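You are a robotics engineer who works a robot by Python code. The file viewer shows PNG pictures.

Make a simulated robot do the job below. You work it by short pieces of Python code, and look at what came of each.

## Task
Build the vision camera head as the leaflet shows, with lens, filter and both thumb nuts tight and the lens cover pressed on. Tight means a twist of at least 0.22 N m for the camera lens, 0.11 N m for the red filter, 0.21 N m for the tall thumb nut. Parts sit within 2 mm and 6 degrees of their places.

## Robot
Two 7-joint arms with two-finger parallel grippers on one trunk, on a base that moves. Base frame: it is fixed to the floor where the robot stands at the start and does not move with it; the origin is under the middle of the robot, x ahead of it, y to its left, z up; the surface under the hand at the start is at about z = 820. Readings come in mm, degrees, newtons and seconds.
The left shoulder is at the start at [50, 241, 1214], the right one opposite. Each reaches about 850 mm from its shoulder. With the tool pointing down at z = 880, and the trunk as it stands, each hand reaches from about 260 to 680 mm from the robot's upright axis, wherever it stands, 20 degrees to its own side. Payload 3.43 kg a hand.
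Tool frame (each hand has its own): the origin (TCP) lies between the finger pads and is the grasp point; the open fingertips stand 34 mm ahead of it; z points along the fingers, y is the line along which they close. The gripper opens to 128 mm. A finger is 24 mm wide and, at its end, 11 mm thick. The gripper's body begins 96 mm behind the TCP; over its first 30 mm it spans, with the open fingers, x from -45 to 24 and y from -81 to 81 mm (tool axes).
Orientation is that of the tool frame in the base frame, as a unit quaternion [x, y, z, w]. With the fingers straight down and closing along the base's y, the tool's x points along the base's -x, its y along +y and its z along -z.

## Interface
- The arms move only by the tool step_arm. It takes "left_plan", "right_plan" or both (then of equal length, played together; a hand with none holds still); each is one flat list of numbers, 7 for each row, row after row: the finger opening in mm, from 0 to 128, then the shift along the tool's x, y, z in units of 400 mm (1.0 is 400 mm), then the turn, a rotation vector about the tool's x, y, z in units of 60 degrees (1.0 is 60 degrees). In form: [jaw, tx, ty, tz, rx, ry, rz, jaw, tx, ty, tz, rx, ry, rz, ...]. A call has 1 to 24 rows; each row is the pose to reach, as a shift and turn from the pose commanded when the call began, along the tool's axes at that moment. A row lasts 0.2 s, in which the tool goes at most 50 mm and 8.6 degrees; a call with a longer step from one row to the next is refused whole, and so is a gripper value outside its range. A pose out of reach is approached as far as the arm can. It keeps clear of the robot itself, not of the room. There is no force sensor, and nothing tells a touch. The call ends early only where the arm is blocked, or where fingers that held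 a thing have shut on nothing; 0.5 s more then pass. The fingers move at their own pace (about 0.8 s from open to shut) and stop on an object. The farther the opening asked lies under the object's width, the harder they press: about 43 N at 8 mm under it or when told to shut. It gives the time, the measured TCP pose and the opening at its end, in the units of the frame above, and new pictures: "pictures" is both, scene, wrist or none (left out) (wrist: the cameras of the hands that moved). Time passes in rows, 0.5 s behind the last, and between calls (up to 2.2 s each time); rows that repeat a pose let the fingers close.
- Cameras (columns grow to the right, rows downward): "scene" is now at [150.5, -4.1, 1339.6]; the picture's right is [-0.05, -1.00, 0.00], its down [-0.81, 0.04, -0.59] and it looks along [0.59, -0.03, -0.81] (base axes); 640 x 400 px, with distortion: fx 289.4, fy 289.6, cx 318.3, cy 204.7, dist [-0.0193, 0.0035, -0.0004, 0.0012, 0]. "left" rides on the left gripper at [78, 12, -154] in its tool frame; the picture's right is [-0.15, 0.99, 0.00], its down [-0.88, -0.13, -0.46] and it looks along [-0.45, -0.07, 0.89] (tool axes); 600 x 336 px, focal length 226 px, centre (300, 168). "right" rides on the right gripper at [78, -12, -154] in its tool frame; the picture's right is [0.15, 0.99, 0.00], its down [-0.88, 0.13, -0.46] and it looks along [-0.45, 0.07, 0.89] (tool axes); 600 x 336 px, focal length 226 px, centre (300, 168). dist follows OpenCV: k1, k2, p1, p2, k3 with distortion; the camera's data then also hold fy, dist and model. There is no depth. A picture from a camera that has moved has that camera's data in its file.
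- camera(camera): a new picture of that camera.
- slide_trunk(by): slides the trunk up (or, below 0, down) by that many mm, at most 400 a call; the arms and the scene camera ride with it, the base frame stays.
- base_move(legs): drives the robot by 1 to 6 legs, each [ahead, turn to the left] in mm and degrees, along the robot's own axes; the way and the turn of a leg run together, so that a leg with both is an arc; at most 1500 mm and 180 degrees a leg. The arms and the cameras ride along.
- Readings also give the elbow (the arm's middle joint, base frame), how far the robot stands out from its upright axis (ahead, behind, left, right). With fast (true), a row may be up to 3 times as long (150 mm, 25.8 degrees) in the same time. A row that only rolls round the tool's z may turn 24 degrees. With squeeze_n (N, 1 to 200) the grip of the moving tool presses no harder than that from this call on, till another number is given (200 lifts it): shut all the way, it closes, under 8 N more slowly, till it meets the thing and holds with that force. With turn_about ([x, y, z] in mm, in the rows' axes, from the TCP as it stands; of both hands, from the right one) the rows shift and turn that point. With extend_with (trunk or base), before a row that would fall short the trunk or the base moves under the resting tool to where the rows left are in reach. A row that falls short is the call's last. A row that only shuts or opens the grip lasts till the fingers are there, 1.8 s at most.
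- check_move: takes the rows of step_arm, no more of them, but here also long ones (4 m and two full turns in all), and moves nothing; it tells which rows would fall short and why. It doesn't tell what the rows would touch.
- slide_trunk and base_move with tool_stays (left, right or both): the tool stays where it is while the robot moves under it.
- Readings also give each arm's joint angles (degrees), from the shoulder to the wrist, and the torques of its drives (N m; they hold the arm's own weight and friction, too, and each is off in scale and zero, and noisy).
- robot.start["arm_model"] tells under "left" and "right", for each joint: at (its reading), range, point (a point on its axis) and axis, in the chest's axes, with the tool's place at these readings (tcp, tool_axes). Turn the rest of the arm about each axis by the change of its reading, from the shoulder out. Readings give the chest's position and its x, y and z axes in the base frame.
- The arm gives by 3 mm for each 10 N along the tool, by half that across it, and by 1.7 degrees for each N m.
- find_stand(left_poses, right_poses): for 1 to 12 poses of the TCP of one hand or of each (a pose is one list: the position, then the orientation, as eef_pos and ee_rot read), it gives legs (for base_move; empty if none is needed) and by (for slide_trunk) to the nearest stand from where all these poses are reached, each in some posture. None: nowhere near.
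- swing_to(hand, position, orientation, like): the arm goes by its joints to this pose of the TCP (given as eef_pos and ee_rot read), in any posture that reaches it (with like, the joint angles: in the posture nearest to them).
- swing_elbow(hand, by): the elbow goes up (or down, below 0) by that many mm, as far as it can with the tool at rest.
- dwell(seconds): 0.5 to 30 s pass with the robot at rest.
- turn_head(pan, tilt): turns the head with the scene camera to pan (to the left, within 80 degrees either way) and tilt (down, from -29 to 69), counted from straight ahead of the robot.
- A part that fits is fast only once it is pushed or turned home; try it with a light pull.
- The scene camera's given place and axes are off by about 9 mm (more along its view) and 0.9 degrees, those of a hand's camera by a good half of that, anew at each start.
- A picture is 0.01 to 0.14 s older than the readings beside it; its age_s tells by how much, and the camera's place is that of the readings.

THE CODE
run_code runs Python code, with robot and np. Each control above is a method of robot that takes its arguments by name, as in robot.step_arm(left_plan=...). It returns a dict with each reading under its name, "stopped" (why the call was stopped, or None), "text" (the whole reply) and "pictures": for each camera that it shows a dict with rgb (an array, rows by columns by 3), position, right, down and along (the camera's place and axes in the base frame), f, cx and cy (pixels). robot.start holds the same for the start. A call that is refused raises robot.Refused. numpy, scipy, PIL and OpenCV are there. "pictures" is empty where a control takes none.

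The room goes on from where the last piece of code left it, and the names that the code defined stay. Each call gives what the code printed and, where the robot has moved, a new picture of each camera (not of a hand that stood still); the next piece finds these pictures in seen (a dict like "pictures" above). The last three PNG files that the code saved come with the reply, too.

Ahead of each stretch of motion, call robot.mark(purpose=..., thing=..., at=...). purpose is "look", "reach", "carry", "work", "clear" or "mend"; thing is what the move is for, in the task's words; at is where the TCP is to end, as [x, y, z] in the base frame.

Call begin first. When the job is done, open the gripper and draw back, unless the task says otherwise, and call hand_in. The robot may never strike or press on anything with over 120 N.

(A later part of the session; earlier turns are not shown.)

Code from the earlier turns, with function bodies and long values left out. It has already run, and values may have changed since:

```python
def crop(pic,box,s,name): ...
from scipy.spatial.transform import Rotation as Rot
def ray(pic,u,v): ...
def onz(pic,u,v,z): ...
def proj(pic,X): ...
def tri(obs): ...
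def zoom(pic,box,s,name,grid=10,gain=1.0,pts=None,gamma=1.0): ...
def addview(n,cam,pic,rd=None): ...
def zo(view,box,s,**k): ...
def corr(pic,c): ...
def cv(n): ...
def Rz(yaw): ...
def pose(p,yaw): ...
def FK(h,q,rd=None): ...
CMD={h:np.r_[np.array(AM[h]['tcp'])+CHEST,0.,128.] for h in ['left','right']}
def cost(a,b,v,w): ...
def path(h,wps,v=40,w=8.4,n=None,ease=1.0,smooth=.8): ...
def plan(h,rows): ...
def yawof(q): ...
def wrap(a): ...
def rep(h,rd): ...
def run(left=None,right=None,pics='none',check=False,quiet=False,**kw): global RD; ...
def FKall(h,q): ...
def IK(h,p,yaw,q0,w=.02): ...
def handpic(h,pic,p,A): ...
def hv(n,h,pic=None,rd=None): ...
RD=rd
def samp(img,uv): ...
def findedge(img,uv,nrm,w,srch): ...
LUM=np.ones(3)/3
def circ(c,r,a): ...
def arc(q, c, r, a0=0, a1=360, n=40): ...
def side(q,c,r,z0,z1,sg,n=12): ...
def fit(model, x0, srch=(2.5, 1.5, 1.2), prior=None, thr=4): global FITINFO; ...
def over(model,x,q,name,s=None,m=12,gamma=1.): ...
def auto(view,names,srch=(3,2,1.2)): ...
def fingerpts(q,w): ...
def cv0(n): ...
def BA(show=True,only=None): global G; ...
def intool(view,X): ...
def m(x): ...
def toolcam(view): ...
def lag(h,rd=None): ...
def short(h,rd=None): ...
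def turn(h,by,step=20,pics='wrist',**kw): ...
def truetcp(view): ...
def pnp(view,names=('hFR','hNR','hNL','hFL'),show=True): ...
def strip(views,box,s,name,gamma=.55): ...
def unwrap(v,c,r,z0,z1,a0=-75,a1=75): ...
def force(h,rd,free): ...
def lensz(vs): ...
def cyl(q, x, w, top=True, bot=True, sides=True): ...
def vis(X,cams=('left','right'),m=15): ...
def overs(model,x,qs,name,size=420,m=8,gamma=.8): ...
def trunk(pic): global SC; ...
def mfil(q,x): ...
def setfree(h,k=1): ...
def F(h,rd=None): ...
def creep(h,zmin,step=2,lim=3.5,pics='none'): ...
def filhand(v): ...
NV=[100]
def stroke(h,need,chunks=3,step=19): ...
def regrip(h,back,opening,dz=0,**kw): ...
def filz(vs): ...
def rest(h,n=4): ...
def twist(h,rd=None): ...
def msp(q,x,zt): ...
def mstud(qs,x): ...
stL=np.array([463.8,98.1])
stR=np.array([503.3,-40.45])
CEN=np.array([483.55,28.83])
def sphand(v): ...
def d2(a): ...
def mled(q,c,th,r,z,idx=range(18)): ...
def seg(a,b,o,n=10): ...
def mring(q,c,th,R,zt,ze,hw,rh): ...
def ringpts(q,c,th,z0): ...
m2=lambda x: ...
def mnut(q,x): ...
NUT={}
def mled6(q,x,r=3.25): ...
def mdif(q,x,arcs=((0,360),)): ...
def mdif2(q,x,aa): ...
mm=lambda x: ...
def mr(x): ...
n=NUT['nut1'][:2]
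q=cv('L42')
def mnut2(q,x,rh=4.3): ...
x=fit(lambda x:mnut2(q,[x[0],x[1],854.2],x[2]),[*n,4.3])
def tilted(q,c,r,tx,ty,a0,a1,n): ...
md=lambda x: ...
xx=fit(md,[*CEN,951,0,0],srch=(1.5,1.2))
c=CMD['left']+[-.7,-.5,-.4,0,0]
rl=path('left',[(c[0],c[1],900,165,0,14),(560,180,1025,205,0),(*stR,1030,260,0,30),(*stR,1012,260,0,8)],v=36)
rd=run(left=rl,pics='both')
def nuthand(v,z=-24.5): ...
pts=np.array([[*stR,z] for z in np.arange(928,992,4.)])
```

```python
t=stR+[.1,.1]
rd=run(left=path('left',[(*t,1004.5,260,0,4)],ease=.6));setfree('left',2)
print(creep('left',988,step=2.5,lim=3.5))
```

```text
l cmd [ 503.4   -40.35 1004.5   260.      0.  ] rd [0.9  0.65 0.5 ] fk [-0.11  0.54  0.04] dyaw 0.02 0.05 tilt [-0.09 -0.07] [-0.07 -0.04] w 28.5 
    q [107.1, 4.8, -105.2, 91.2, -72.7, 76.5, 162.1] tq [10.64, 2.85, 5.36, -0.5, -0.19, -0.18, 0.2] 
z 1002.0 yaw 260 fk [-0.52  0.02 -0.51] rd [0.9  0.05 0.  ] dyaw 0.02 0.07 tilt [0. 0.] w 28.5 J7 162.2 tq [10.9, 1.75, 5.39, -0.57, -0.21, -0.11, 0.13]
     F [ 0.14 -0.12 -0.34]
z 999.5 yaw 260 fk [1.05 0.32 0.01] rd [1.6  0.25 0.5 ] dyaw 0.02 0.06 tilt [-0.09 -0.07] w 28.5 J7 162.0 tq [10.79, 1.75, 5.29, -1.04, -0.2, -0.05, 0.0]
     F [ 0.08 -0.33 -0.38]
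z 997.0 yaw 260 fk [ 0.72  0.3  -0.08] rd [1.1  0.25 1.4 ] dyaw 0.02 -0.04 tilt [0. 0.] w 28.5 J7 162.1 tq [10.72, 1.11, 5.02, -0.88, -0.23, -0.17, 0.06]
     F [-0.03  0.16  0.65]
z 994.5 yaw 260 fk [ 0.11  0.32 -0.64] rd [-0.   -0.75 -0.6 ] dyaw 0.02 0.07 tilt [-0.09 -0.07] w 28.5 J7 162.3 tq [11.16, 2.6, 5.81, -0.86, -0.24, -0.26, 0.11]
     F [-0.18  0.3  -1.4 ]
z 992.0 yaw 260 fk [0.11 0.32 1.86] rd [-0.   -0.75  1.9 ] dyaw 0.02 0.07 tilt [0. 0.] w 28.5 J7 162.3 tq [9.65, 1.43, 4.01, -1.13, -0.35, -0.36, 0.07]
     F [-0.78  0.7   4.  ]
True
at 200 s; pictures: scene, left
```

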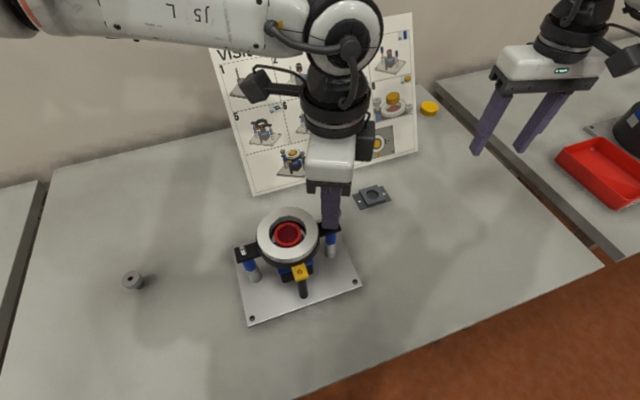

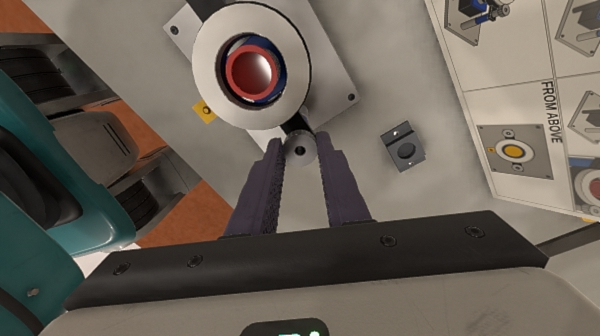

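```python
def stroke(h,need,chunks=3,step=19,lagl=.32):
    j=RD[h+'_joint angles'][6];room=(168-j) if h=='right' else (j+168);vs=[]
    for i in range(chunks):
        rd=turn(h,-room/chunks,step=step);NV[0]+=1;v=h[0].upper()+'s%d'%NV[0];hv(v,h,rd['pictures'][h]);vs.append(v);pnp(v)
        t,dy=twist(h);print('      F',F(h),'twist %.2f lag %.2f'%(t,dy))
        if t>need or dy>lagl: return True,vs
    return False,vs
def nutz(vs,c,z0):
    qs=[cv(v) for v in vs]
    return fit(lambda x:sum([mnut2(q,x,4.5)[1:] for q in qs],[]),[*c,z0],srch=(2,1.2),prior=lambda x:(x[:2]-c)*(30 if len(vs)==1 else .3))
robot.mark(purpose="work",thing="tall thumb nut",at=[*stR,988.5])
ok,vs=stroke('left',.15,chunks=2,step=21);zz=nutz(vs,stR,968);print(ok,zz)
if not ok:
    regrip('left',331,40,dz=-.7)
    ok,vs=stroke('left',.15,chunks=2,step=21);zz=nutz(vs,stR,zz[2]-1);print(ok,zz)
```

```text
z 992.0 yaw 95 fk [0.28 0.22 0.49] rd [ 0.6  -1.25  2.  ] dyaw 0.02 0.12 tilt [ 0.08 -0.08] w 28.5 J7 -0.8 tq [10.05, 1.6, 5.03, 0.03, -0.15, -0.1, 0.04]
Ls119 3 true [503.26 -40.22 992.97] -cmd [-0.14  0.13  0.97] dyaw 0.09 tilt [ 0.07 -0.05] cost 0.2
      F [ 0.51 -0.08  1.16] twist 0.08 lag 0.02
z 992.0 yaw -70 fk [0.64 0.23 0.24] rd [ 0.5  -0.65  1.7 ] dyaw 0.09 0.16 tilt [-0.12  0.23] w 28.5 J7 -165.7 tq [9.93, -0.67, 5.11, 0.24, -0.28, -0.47, 0.07]
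Ls120 2 true [503.44 -40.65 992.53] -cmd [ 0.04 -0.3   0.53] dyaw 0.12 tilt [-0.1   0.22] cost 0.1
      F [0.21 1.63 2.03] twist 0.05 lag 0.09
False [503.27 -40.26 967.69]
z 991.3 yaw 261 fk [ 0.07  0.91 -0.24] rd [ 0.1   1.05 -0.2 ] dyaw -0.19 -0.17 tilt [ 0.15 -0.17] w 28.6 J7 163.2 tq [9.05, 0.6, 4.66, 0.31, 0.48, -0.04, 0.16]
z 991.3 yaw 95 fk [ 0.16 -0.41 -0.23] rd [-0.2  -0.45  0.8 ] dyaw -0.16 -0.07 tilt [ 0.25 -0.07] w 28.6 J7 -0.7 tq [10.61, 1.26, 5.28, 0.16, 0.01, -0.13, 0.08]
Ls121 3 true [503.17 -40.74 990.87] -cmd [-0.23 -0.39 -0.43] dyaw -0.12 tilt [ 0.2  -0.11] cost 0.2
      F [ 1.1   0.08 -0.09] twist 0.04 lag -0.16
z 991.3 yaw -70 fk [-0.31  0.3  -1.17] rd [-0.4   0.55 -0.4 ] dyaw -0.12 -0.17 tilt [-0.05  0.32] w 28.6 J7 -166.1 tq [11.81, -1.05, 6.97, 0.24, -0.16, -0.55, 0.08]
Ls122 2 true [503.25 -40.19 990.61] -cmd [-0.15  0.16 -0.69] dyaw -0.15 tilt [-0.12  0.3 ] cost 0.0
      F [ 0.65  2.05 -3.55] twist 0.04 lag -0.12
False [503.21 -40.33 966.24]
at 213 s; pictures: scene, left
```

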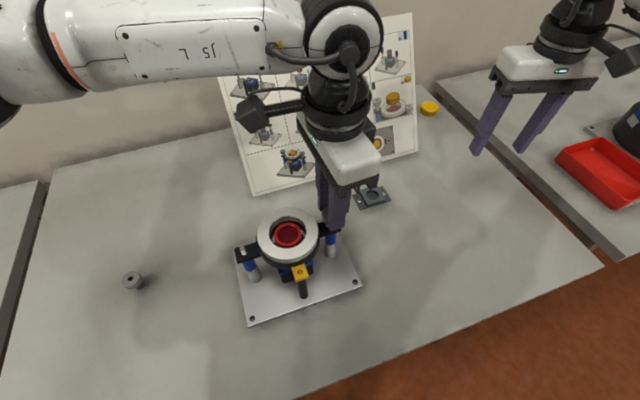

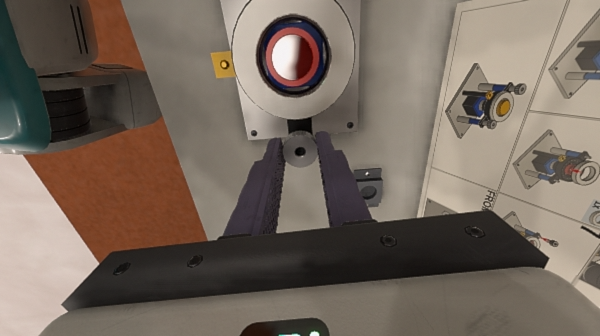

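```python
for g in range(4):
    z0=zz[2]
    regrip('left',331,40,dz=max(-1.0,989-CMD['left'][2]))
    ok,vs=stroke('left',.16,chunks=2 if g==0 else 3,step=21);zz=nutz(vs,stR,zz[2]-1);print(ok,zz)
    if ok or z0-zz[2]<.4: break
```

```text
z 990.3 yaw 260 fk [ 0.1   0.22 -0.41] rd [-0.3  -0.55  0.1 ] dyaw 0.17 0.22 tilt [0.25 0.06] w 28.6 J7 163.7 tq [10.52, 1.49, 5.03, -0.55, -0.09, -0.09, 0.15]
z 990.3 yaw 95 fk [ 0.27 -0.46 -0.68] rd [-0.1  -0.15 -0.4 ] dyaw -0.19 -0.25 tilt [0.07 0.25] w 28.6 J7 -1.4 tq [12.61, 1.01, 6.27, -1.02, -0.78, -0.48, 0.07]
Ls123 3 true [503.05 -40.08 989.45] -cmd [-0.35  0.27 -0.85] dyaw -0.19 tilt [0.02 0.27] cost 0.5
      F [-1.99  1.24 -2.8 ] twist 0.05 lag -0.19
z 990.3 yaw -71 fk [-0.05  0.35 -0.47] rd [ 0.3   0.25 -1.7 ] dyaw 0.16 0.07 tilt [ 0.03 -0.16] w 28.6 J7 -166.4 tq [13.97, 2.37, 6.57, 0.43, -0.18, 0.3, 0.17]
Ls124 2 true [503.46 -40.49 989.09] -cmd [ 0.06 -0.14 -1.21] dyaw 0.11 tilt [ 0.08 -0.2 ] cost 0.2
      F [ 0.61 -1.78 -7.55] twist -0.05 lag 0.16
False [503.19 -40.12 964.82]
z 989.3 yaw 260 fk [-0.27  0.46 -0.2 ] rd [-0.2   0.75 -0.2 ] dyaw -0.19 -0.14 tilt [ 0.32 -0.03] w 28.5 J7 162.7 tq [9.69, 1.62, 4.08, -0.79, -0.2, -0.23, 0.15]
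z 989.3 yaw 150 fk [ 0.29  0.28 -0.15] rd [-0.3   1.05 -0.6 ] dyaw -0.17 -0.06 tilt [ 0.19 -0.17] w 28.5 J7 53.6 tq [10.03, 1.37, 4.37, 0.05, -0.16, -0.14, 0.13]
Ls125 3 true [503.09 -40.06 989.68] -cmd [-0.31  0.29  0.38] dyaw -0.12 tilt [ 0.21 -0.1 ] cost 0.4
      F [0.41 0.02 2.43] twist -0.01 lag -0.17
z 989.3 yaw 39 fk [ 0.44 -0.16  0.03] rd [-0.6   0.15  1.3 ] dyaw -0.18 -0.09 tilt [0.22 0.08] w 28.5 J7 -56.2 tq [10.69, -0.46, 5.89, 0.2, -0.2, -0.47, 0.09]
Ls126 2 true [503.38 -40.23 989.18] -cmd [-0.02  0.12 -0.12] dyaw -0.11 tilt [0.19 0.04] cost 0.3
      F [ 0.48  1.62 -0.22] twist 0.04 lag -0.18
z 989.3 yaw -71 fk [ 0.23  0.3  -0.03] rd [-0.6  -0.05  0.9 ] dyaw -0.04 -0.02 tilt [-0.07 -0.09] w 28.5 J7 -166.4 tq [11.25, 0.63, 5.57, 0.83, -0.24, -0.08, 0.1]
Ls127 2 true [503.49 -40.59 988.94] -cmd [ 0.09 -0.24 -0.36] dyaw -0.04 tilt [-0.07 -0.13] cost 0.1
      F [ 0.55 -0.   -1.32] twist 0.02 lag -0.04
False [503.31 -40.13 964.25]
z 989.0 yaw 260 fk [-0.26 -0.12 -0.14] rd [-0.8  -0.25  1.6 ] dyaw 0.25 0.21 tilt [0.25 0.06] w 28.6 J7 163.2 tq [11.01, 1.87, 4.91, -0.27, -0.2, -0.1, 0.2]
z 989.0 yaw 150 fk [-0.23 -0.02 -0.76] rd [-0.8   0.15  1.3 ] dyaw 0.03 0.15 tilt [ 0. -0.] w 28.6 J7 53.9 tq [11.13, 0.9, 5.49, -0.28, -0.17, -0.19, 0.03]
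Ls128 3 true [503.08 -40.14 989.  ] -cmd [-0.32  0.21  0.  ] dyaw 0.11 tilt [-0.02 -0.01] cost 0.2
      F [ 0.4   0.31 -0.73] twist 0.10 lag 0.03
z 989.0 yaw 39 fk [ 0.91  0.52 -0.39] rd [-0.2   1.15  0.  ] dyaw 0.11 0.25 tilt [ 0.04 -0.11] w 28.8 J7 -56.2 tq [11.31, 0.84, 5.47, 0.26, -0.15, -0.3, 0.08]
Ls129 2 true [503.73 -39.75 989.02] -cmd [0.33 0.6  0.02] dyaw 0.24 tilt [ 0.01 -0.09] cost 1.4
      F [ 0.53  0.71 -0.88] twist 0.04 lag 0.11
z 989.0 yaw -71 fk [-0.05  0.03 -0.06] rd [ 1.   -0.45  0.5 ] dyaw 0.38 0.33 tilt [ 0.12 -0.23] w 28.7 J7 -166.0 tq [10.75, 1.01, 5.46, 0.16, -0.08, -0.12, -0.01]
Ls130 2 true [503.25 -39.97 988.77] -cmd [-0.15  0.38 -0.23] dyaw 0.36 tilt [ 0.13 -0.25] cost 0.0
      F [ 0.84  0.1  -0.7 ] twist 0.14 lag 0.38
True [503.25 -40.15 962.88]
at 243 s; pictures: scene
```

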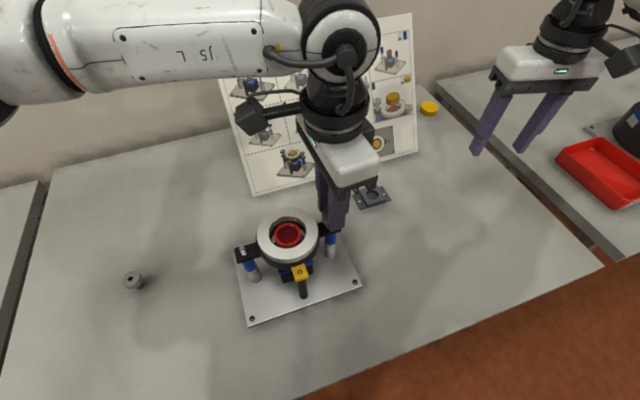

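```python
rd=turn('left',-2,step=.5);print(twist('left'));rest('left',2)
```

```text
z 989.0 yaw -73 fk [-0.09  0.44 -0.06] rd [ 1.   -0.35  0.5 ] dyaw 0.67 0.73 tilt [ 0.12 -0.23] w 28.6 J7 -167.6 tq [10.73, 0.43, 5.44, -0.07, -0.09, -0.12, 0.0]
(0.125, np.float64(0.6661360592519543))
[[0.17 0.12]
 [0.51 0.35]] [0.15 0.43]
at 245 s; pictures: scene
```

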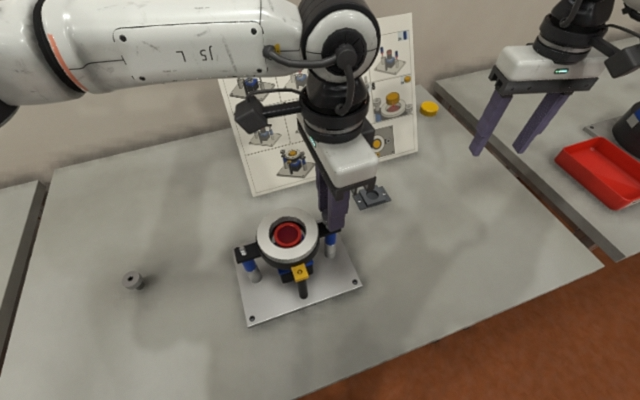

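```python
regrip('left',103,40,squeeze_n=200)
def slowturn(h,steps):
    c=CMD[h];rd=run(**{h:[c+[0,0,0,-a,0] for a in np.cumsum(steps)]},quiet=True,pics='wrist');short(h);print(twist(h));return rd
rd=slowturn('left',[6,8,8,6,4,2,1,1]);rest('left',2)
```

```text
z 989.0 yaw 30 fk [-0.59 -0.53 -2.48] rd [-1.5  -0.25  0.7 ] dyaw 0.23 0.16 tilt [ 0.14 -0.08] w 28.6 J7 -65.2 tq [10.87, 1.14, 5.77, 0.24, -0.07, -0.19, 0.1]
z 989.0 yaw -6 fk [-0.15  0.46 -0.1 ] rd [-0.4   0.55  0.5 ] dyaw 0.71 0.74 tilt [-0.11  0.01] w 28.9 J7 -100.8 tq [10.51, -0.15, 5.5, 0.39, -0.13, -0.09, -0.13]
(0.255, np.float64(0.7127725464660273))
[[0.15 0.15]
 [0.48 0.37]] [0.15 0.43]
at 250 s; pictures: scene, left
```

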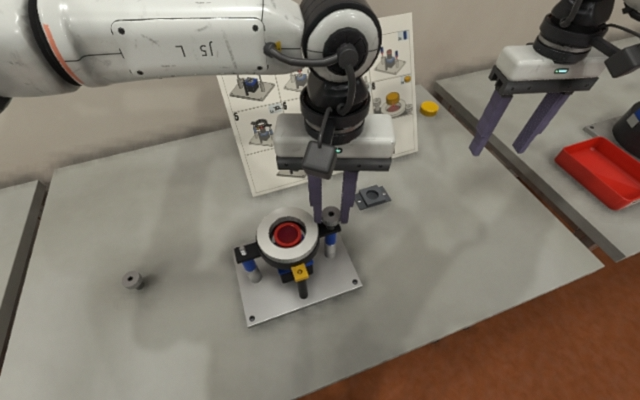

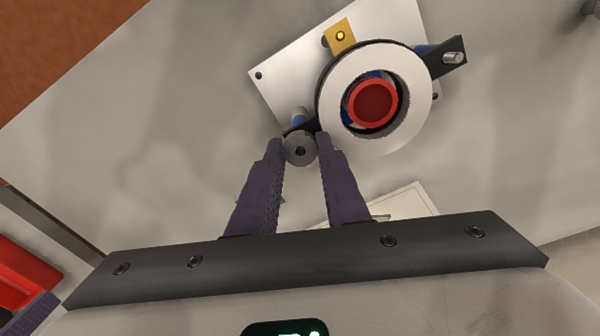

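```python
hv('L50','left');S50=seen['scene']
rd=slowturn('left',[6,10,10,10,8,5,3,2]);hv('L51','left',rd['pictures']['left']);rest('left',3)
pnp('L50');pnp('L51');print(nutz(['L50','L51'],stR,962.8))
strip(['Ls127','Ls128','Ls129','Ls130','L50','L51'],(275,122,325,172),10,'a.png',.8)
```

```text
z 989.0 yaw -60 fk [-0.16  0.03 -0.35] rd [0.1  0.45 0.6 ] dyaw 0.51 0.58 tilt [-0.1   0.06] w 28.8 J7 -155.0 tq [10.78, 0.16, 5.72, 0.4, -0.18, -0.03, -0.14]
(0.265, np.float64(0.5107162000849144))
[[0.18 0.14 0.14]
 [0.35 0.35 0.35]] [0.15 0.35]
L50 2 true [503.36 -40.49 988.15] -cmd [-0.04 -0.14 -0.85] dyaw 0.58 tilt [-0.06 -0.01] cost 6.2
L51 2 true [503.57 -40.4  989.09] -cmd [ 0.17 -0.05  0.09] dyaw 0.55 tilt [-0.14  0.05] cost 0.0
[503.52 -40.32 962.93]
at 253 s; pictures: scene, left, a.png
```

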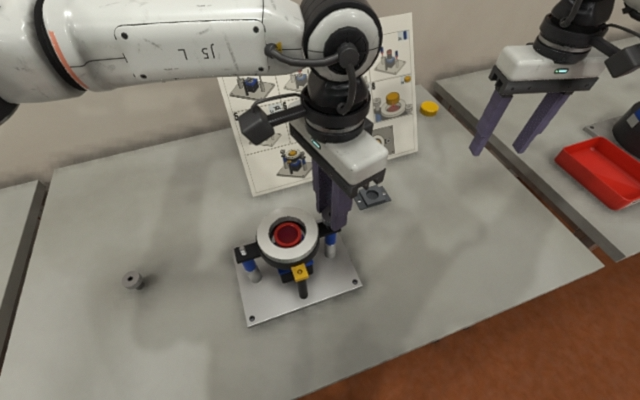

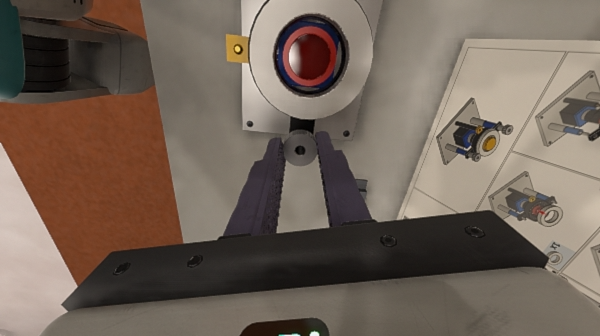

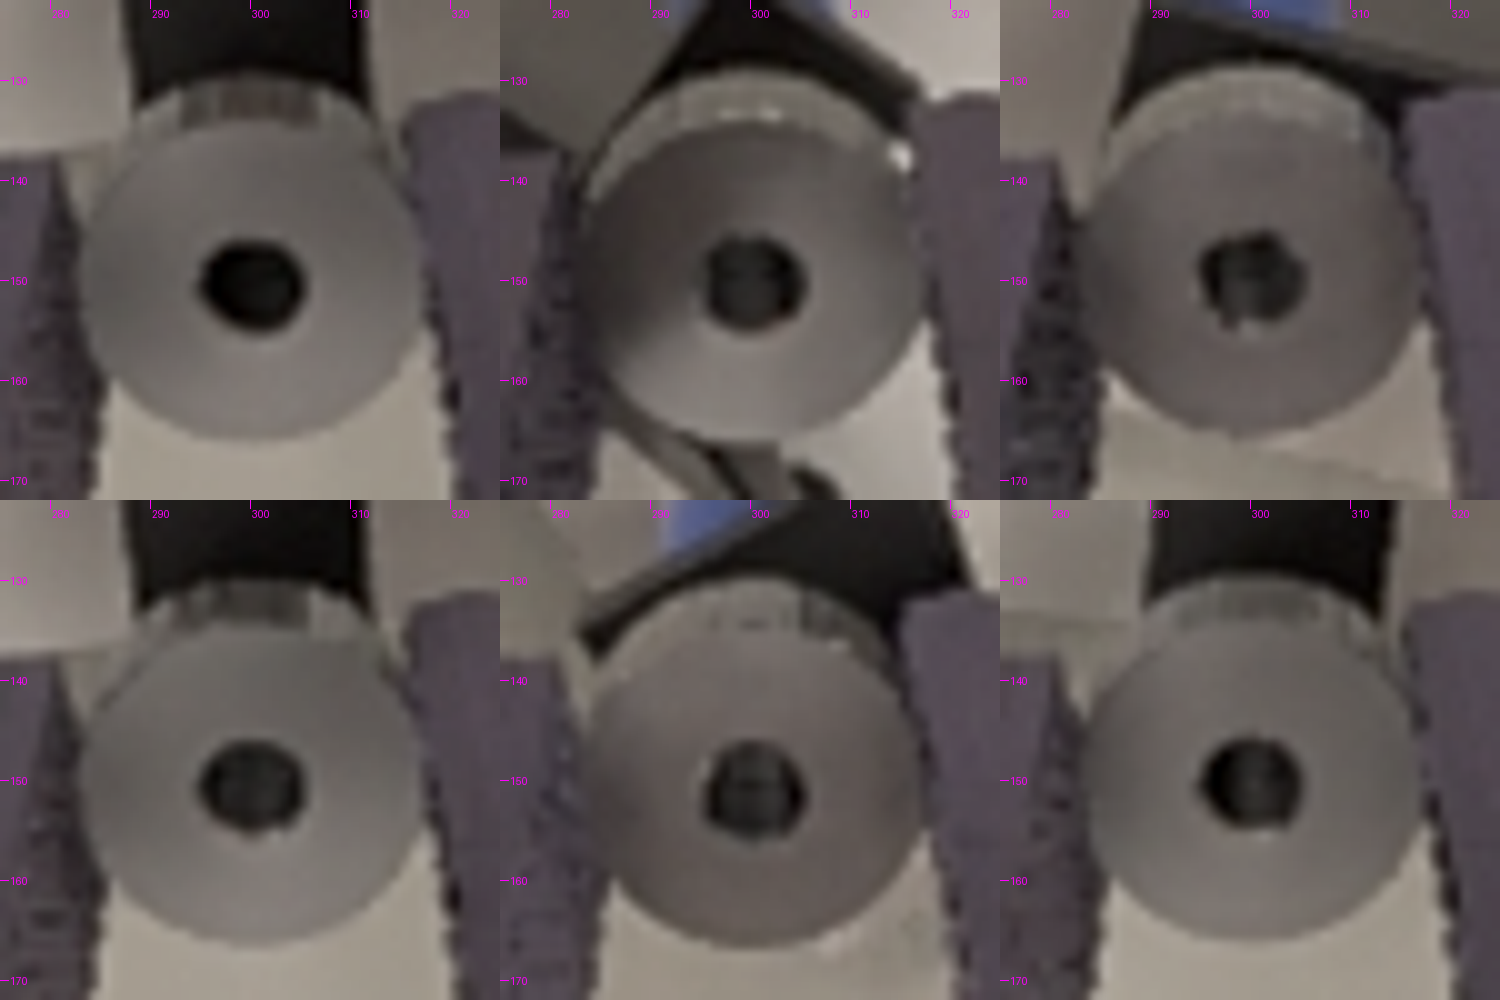

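```python
rd=slowturn('left',[1,1,1,1])
```

```text
z 989.0 yaw -64 fk [0.23 0.05 0.21] rd [0.1  0.45 0.6 ] dyaw 0.66 0.77 tilt [-0.1   0.06] w 28.7 J7 -158.8 tq [10.67, 0.02, 5.64, 0.49, -0.17, -0.03, -0.12]
(0.245, np.float64(0.6598285708423077))
at 255 s; pictures: scene, left
```

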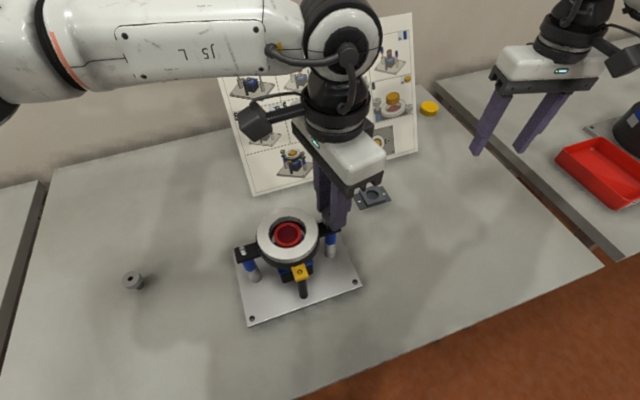

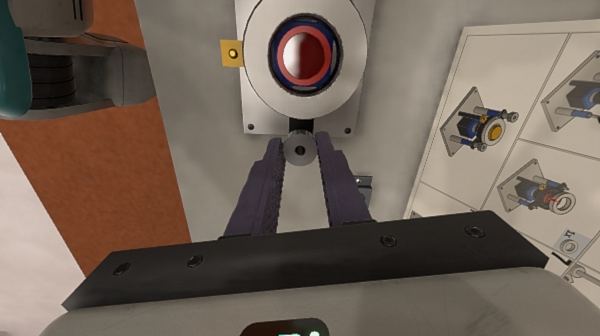

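```python
n=NUT['nut2'][:2]
robot.mark(purpose="clear",thing="tall thumb nut",at=[*stR,1015])
c=CMD['left'].copy();c[4]=42
run(left=[c],quiet=True)
rl=path('left',[(c[0],c[1],1015,c[3]+10,42,15),(485,150,1012,25,48),(*n,915,100,48),(*n,878,100,48,10)],v=36)
run(left=rl,check=True)
robot.mark(purpose="reach",thing="tall thumb nut",at=[*n,878])
rd=run(left=rl,pics='both')
print(trunk(rd['pictures']['scene']));hv('L52','left',rd['pictures']['left']);p,A=pnp('L52');q=cv('L52')
x=fit(lambda x:mnut2(q,[x[0],x[1],854.2],x[2]),[*n,4.3]);print(x,FITINFO,intool('L52',[x[0],x[1],854.2]),x[:2]-p[:2])
zoom(SC,(290,190,360,265),12,'a.png',gamma=.7)
```

```text
26 every row is in reach
l cmd [466.12 316.18 887.84 100.    48.  ] rd [ 0.78 -1.48 -0.24] fk [ 0.29 -0.91 -0.78] dyaw -0.18 -0.14 tilt [-0.01  0.16] [0.02 0.09] w 48.5 
    q [87.5, 70.0, -106.2, 119.4, -100.2, 74.4, -29.2] tq [6.6, 0.85, 5.23, 1.25, -0.21, -0.18, 0.2] 
l cmd [466.12 316.18 878.   100.    48.  ] rd [-0.52 -0.88  0.8 ] fk [-0.17 -1.26  0.64] dyaw -0.18 -0.15 tilt [0.07 0.09] [0.08 0.01] w 48.5 
    q [86.4, 69.7, -106.6, 119.0, -101.2, 73.2, -29.0] tq [6.43, 0.33, 4.93, 1.4, -0.2, -0.19, 0.11] 
6.299051772833655
L52 0 true [466.03 315.55 878.98] -cmd [-0.08 -0.63  0.98] dyaw -0.17 tilt [0.08 0.05] cost 0.0
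[466.69 316.66   4.57] {'n': 49, 'med': 0.1, 'sd': array([0.07, 0.07, 0.07])} [-0.97 -0.79 24.78] [0.65 1.11]
at 261 s; pictures: scene, left, a.png
```

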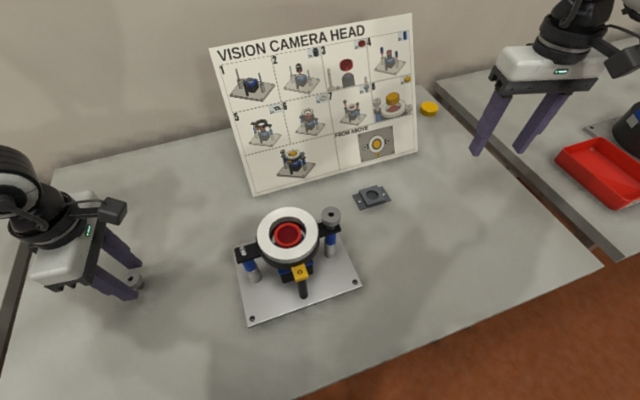

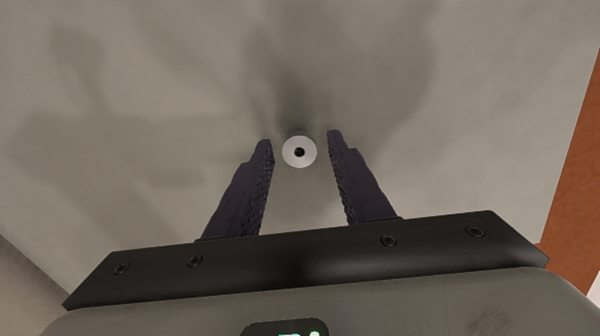

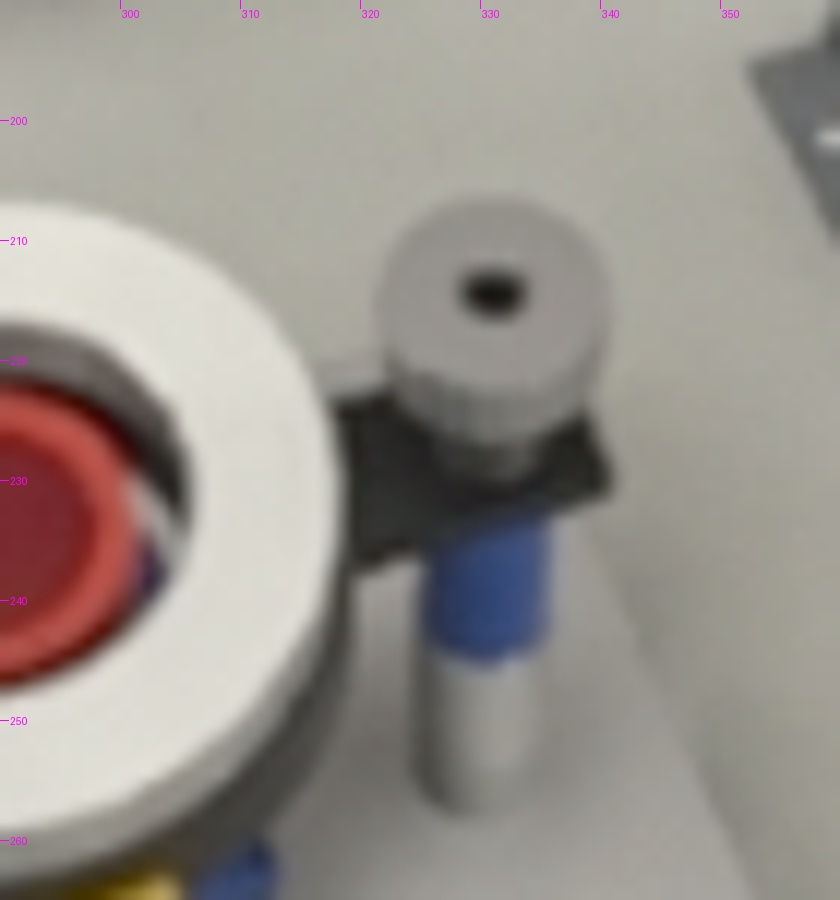

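```python
c=CMD['left']+[.6,.9,-.4,0,0]
rd=run(left=[[*c[:4],42],[*c[:4],0]],pics='wrist');hv('L53','left',rd['pictures']['left'])
assert 26<rd['left_width']<33
rl=path('left',[(c[0],c[1],900,100,0,16),(465,220,1020,185,0),(*stL,1025,261,0,30),(*stL,1012,261,0,10)],v=36,w=8.5)
run(left=rl,check=True)
robot.mark(purpose="carry",thing="tall thumb nut",at=[*stL,993])
rd=run(left=rl,pics='both')
print(trunk(rd['pictures']['scene']));hv('L54','left',rd['pictures']['left']);p,A=pnp('L54')
for v in ('L52','L53','L54'): print(nuthand(v))
print(intool('L54',[*stL,945.7]))
strip(['L53','L54'],(265,105,335,180),10,'b.png',.7)
```

```text
l cmd [466.72 317.08 877.6  100.     0.  ] rd [-1.12 -0.88 -0.5 ] fk [ 0.16 -0.77  0.89] dyaw -0.18 -0.17 tilt [ 0. -0.] [ 0.05 -0.02] w 28.5 
    q [86.2, 69.7, -106.6, 118.6, -101.2, 73.0, -29.4] tq [6.57, 0.99, 4.56, 1.82, -0.1, -0.07, 0.1] 
24 every row is in reach
l cmd [ 463.8   98.1 1012.   261.     0. ] rd [-0.2  0.1  0.4] fk [-0.11  0.33  0.68] dyaw -0.08 -0.02 tilt [-0.07  0.09] [-0.09  0.15] w 28.5 
    q [102.5, 32.8, -97.9, 117.6, -81.1, 84.4, 164.6] tq [8.79, -0.72, 5.05, 0.03, -0.13, -0.13, 0.11] 
5.871845501514131
L54 3 true [ 463.66   98.29 1011.35] -cmd [-0.14  0.19 -0.65] dyaw -0.07 tilt [-0.09  0.12] cost 0.5
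(array([ 0.83, -0.79]), 0.1)
(array([ 0.33, -0.04]), 0.12)
(array([-0.01, -0.07]), 0.19)
[-0.29  0.28 65.65]
at 267 s; pictures: scene, left, b.png
```

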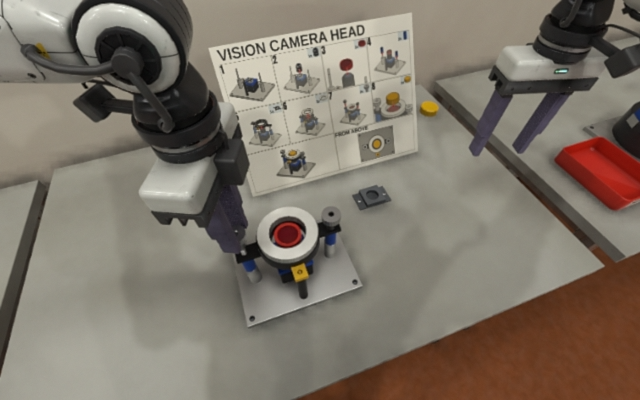

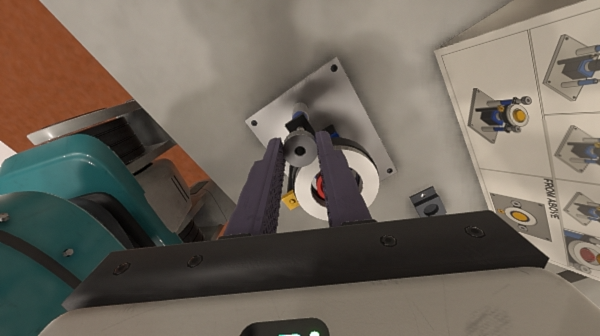

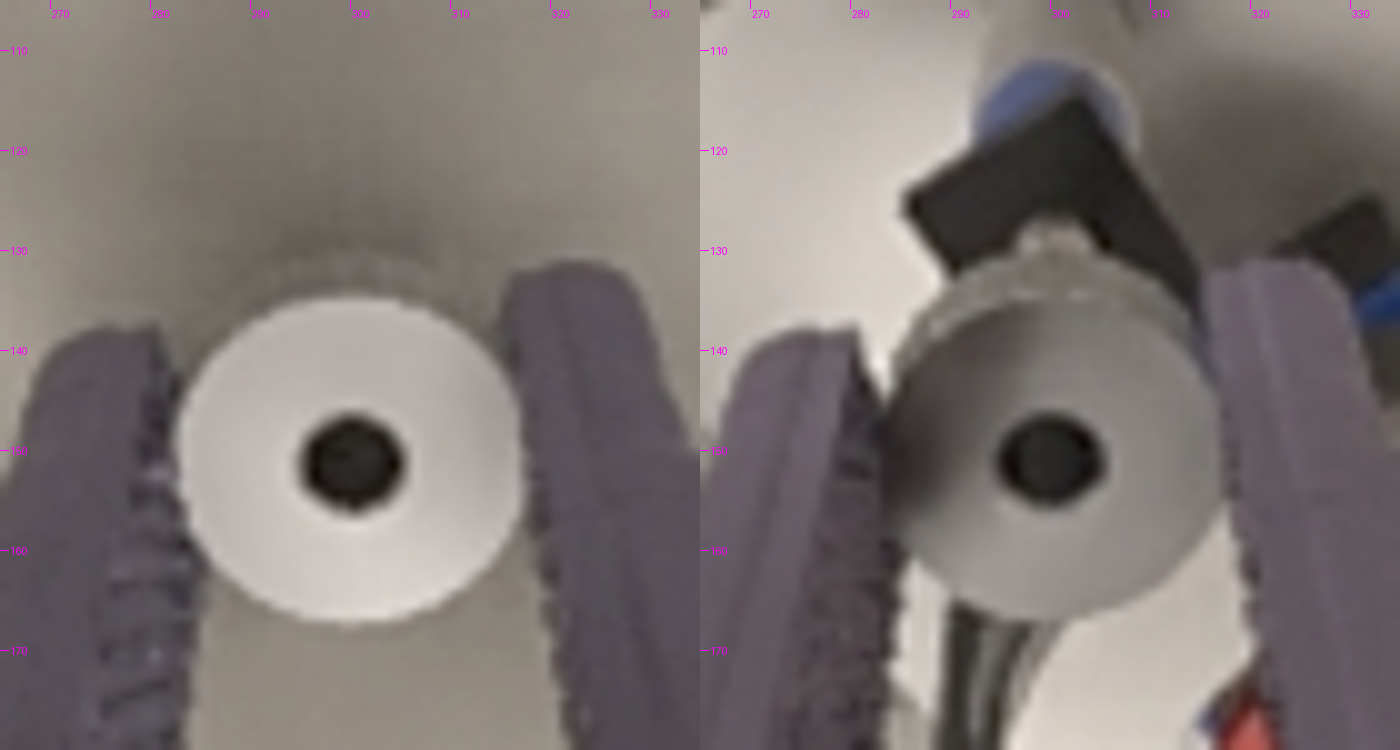

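```python
t=stL+[.15,-.1];setfree('left')
rd=run(left=path('left',[(*t,1000,261,0,4)],ease=.6));print(F('left'))
assert F('left')[2]<3.5
setfree('left',2)
rd=run(left=path('left',[(*t,992,261,0,3.5)],ease=.6));print(F('left'))
if F('left')[2]<2.5: assert creep('left',989,step=1.5,lim=2.5)
robot.mark(purpose="work",thing="tall thumb nut",at=[*stL,989])
ok,vs=stroke('left',.16,chunks=1,step=21);zz=nutz(vs,stL,968);print(ok,zz)
for g in range(3):
    if ok: break
    regrip('left',332,40,dz=max(-1.0,989-CMD['left'][2]))
    ok,vs=stroke('left',.16,chunks=1,step=21);zz=nutz(vs,stL,zz[2]-1);print(ok,zz)
```

```text
l cmd [ 463.95   98.   1000.    261.      0.  ] rd [-0.55  1.5  -0.1 ] fk [-0.14  0.18  0.83] dyaw -0.17 -0.25 tilt [-0.15  0.17] [-0.01  0.12] w 28.5 
    q [101.3, 32.7, -98.8, 117.8, -82.8, 83.4, 164.7] tq [9.58, -0.29, 5.13, 0.07, -0.16, -0.15, 0.09] 
[-0.13 -0.04 -1.28]
l cmd [463.95  98.   992.   261.     0.  ] rd [0.05 0.6  1.3 ] fk [-0.18  0.13  1.29] dyaw -0.08 -0.17 tilt [-0.15  0.17] [-0.08  0.15] w 28.5 
    q [100.5, 32.6, -99.4, 117.8, -83.8, 82.8, 164.9] tq [8.47, -1.46, 3.95, -0.56, -0.23, -0.07, 0.15] 
[-0.43 -0.21  3.23]
z 992.0 yaw -72 fk [-0.65  0.05 -0.23] rd [-0.05 -0.7  -0.9 ] dyaw 0.04 0.07 tilt [ 0.21 -0.29] w 28.5 J7 -167.2 tq [9.49, 0.45, 5.15, 0.86, -0.23, -0.13, 0.09]
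Ls131 2 true [463.44  98.27 991.82] -cmd [-0.51  0.27 -0.18] dyaw 0.11 tilt [ 0.15 -0.26] cost 1.8
      F [-0.13 -0.2  -0.51] twist 0.04 lag 0.04
False [463.8   98.1  966.09]
z 991.0 yaw 260 fk [-0.74 -0.11  0.54] rd [-0.65  0.4   1.6 ] dyaw 0.24 0.18 tilt [ 0.07 -0.09] w 28.4 J7 164.6 tq [9.3, 0.52, 5.32, -0.12, -0.09, -0.09, 0.16]
z 991.0 yaw -72 fk [-0.11  0.08  0.1 ] rd [-0.05  0.2  -1.1 ] dyaw -0.09 -0.16 tilt [0. 0.] w 28.4 J7 -168.1 tq [10.89, 0.03, 6.47, -0.23, -0.74, -0.22, 0.07]
Ls132 2 true [463.81  97.85 990.14] -cmd [-0.14 -0.15 -0.86] dyaw -0.13 tilt [0.01 0.04] cost 0.1
      F [-2.18  0.08 -3.61] twist 0.05 lag -0.09
False [463.8   98.1  965.43]
z 990.0 yaw 260 fk [-0.36  0.45  0.02] rd [-0.05  0.6   0.1 ] dyaw 0.27 0.28 tilt [ 0.4  -0.12] w 28.4 J7 164.0 tq [9.73, -0.84, 4.94, -0.05, -0.09, -0.12, 0.14]
z 990.0 yaw -72 fk [-0.39 -0.11 -1.96] rd [ 0.05  0.2  -0.7 ] dyaw -0.09 -0.13 tilt [-0.02  0.16] w 28.3 J7 -168.0 tq [11.11, 0.83, 6.8, 0.0, -0.74, -0.09, 0.1]
Ls133 2 true [463.49  97.89 988.68] -cmd [-0.46 -0.11 -1.32] dyaw -0.09 tilt [-0.05  0.11] cost 0.3
      F [-2.11 -0.5  -4.79] twist 0.02 lag -0.09
False [463.8   98.1  964.26]
z 989.0 yaw 260 fk [0.06 0.25 0.74] rd [0.05 0.1  0.2 ] dyaw 0.11 0.13 tilt [ 0.15 -0.18] w 28.9 J7 163.9 tq [10.2, 0.77, 5.66, 0.14, -0.55, -0.16, 0.07]
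z 989.0 yaw -72 fk [-0.08  0.17  1.22] rd [-0.65  0.9  -1.3 ] dyaw -0.03 0.07 tilt [0.14 0.18] w 28.9 J7 -167.7 tq [11.52, 0.7, 6.38, 0.19, -0.14, 0.04, 0.18]
Ls134 2 true [463.4   97.74 987.69] -cmd [-0.55 -0.26 -1.31] dyaw 0.03 tilt [0.12 0.14] cost 0.7
      F [ 0.08 -0.88 -6.21] twist -0.05 lag -0.03
False [463.8   98.1  963.02]
at 299 s; pictures: scene, left
```

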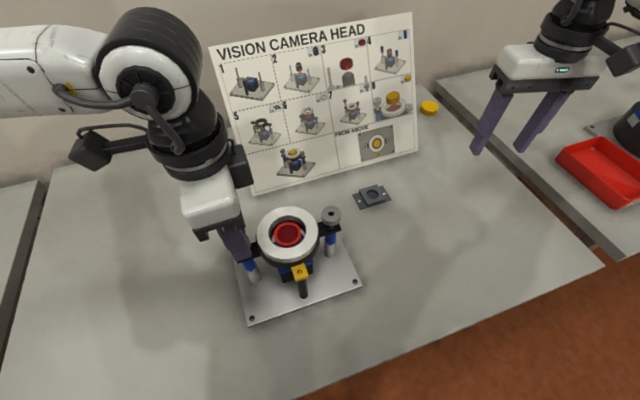

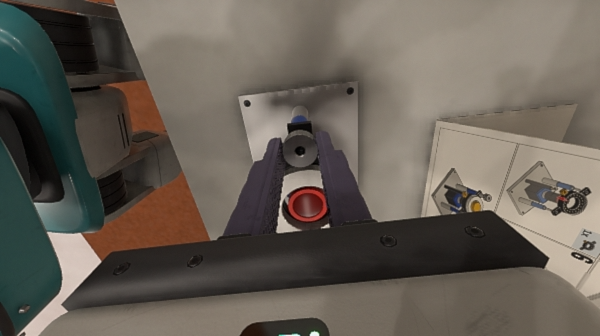

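```python
regrip('left',300,40,dz=0)
for st in ([15,20,20,20,20,18,12,8,4,2,1,1],[10,15,15,12,8,4,2,1,1],[10,15,15,12,8,4,2,1,1]):
    rd=slowturn('left',st);print(F('left'))
    t_,dy=twist('left')
    if t_>.2 and dy>.5: break
```

```text
z 989.0 yaw 228 fk [-0.17  0.5   1.93] rd [-0.15  0.8   1.  ] dyaw 0.20 0.11 tilt [ 0.26 -0.01] w 28.6 J7 132.0 tq [8.68, -0.38, 4.85, -0.34, -0.29, -0.24, 0.12]
z 989.0 yaw 87 fk [-0.03 -0.67  1.54] rd [-1.25 -1.   -0.3 ] dyaw 0.65 0.61 tilt [-0.16  0.  ] w 28.6 J7 -8.4 tq [8.48, 0.15, 4.48, 0.22, -0.39, -0.06, -0.15]
(0.275, np.float64(0.6451523310925609))
[-0.81 -0.44  2.48]
at 307 s; pictures: scene, left
```

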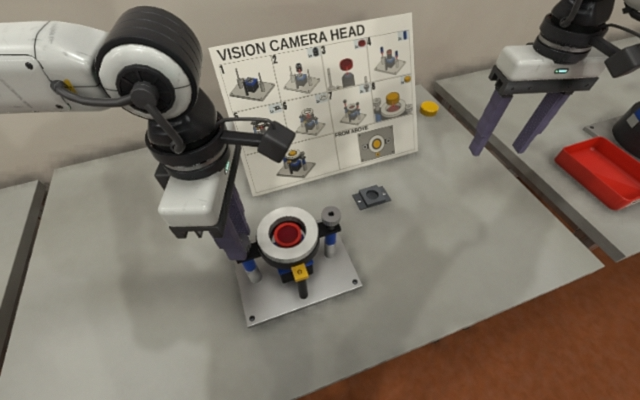

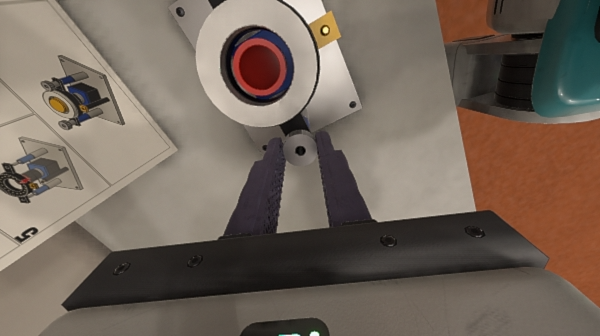

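```python
hv('L60','left')
rd=slowturn('left',[5,8,8,6,4,2,1,1]);hv('L61','left',rd['pictures']['left'])
pnp('L60');pnp('L61');print(nutz(['L60','L61'],stL,962.8))
# cover and leaflet geometry
sc=robot.camera(camera='scene')['pictures']['scene'];print(trunk(sc))
print([(v,proj(cv(v),[927,-359,830]).round()) for v in ('R4','L34','L44')])
YEL=[-.7,-.3,1]
qs=[cv('S0'),cv('S2'),SC]
mm=lambda x:sum([cyl(q,[*x,820.4],YEL) for q in qs],[])
xc=fit(mm,[927,-359,24,838],srch=(3,2,1.2));print(xc,FITINFO)
qs2=qs+[cv('R4'),cv('L34'),cv('L44')]
overs(lambda x:sum([cyl(q,[*x,820.4],YEL) for q in qs2],[]),xc,qs2,'a.png')
s0,s2=cv('S0'),cv('S2')
print('leaflet BR',onz(s2,418,150,824),'TL',tri([(s0,216.5,23.5),(s2,207.6,45.3)]))
o,d=ray(s2,412,11);print([o+d*(z-o[2])/d[2] for z in (1080,1100,1120)])
zoom(cv('L60'),(400,0,600,180),6,'b.png',grid=20);zoom(cv('Ls134'),(0,0,220,250),5,'c.png',grid=20)
```

```text
z 989.0 yaw 52 fk [0.18 0.31 0.46] rd [ 0.35  0.1  -0.1 ] dyaw 0.35 0.39 tilt [-0.05  0.1 ] w 28.6 J7 -43.7 tq [10.04, 0.57, 6.11, -0.29, -0.74, -0.27, -0.13]
(0.255, np.float64(0.3513842002991794))
L60 2 true [463.81  98.   989.56] -cmd [-0.14  0.    0.56] dyaw 0.61 tilt [-0.13 -0.02] cost 0.1
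L61 1 true [464.03  98.13 989.22] -cmd [0.08 0.13 0.22] dyaw 0.37 tilt [-0.07  0.09] cost 0.0
[463.56  97.88 964.54]
5.009383230521603
[('R4', array([ 69., 260.])), ('L34', array([ 74., 285.])), ('L44', array([577., 203.]))]
[ 936.46 -360.67   22.46  837.17] {'n': 167, 'med': 0.1, 'sd': array([0.31, 0.18, 0.16, 0.35])}
leaflet BR [ 772.69 -284.24  824.  ] TL (array([ 786.99,  154.69, 1090.91]), [array([-0.14, -0.09]), array([0.16, 0.09])])
[array([ 923.41, -245.79, 1080.  ]), array([ 869.1 , -226.83, 1100.  ]), array([ 814.79, -207.86, 1120.  ])]
at 309 s; pictures: scene, left, a.png, b.png, c.png
```

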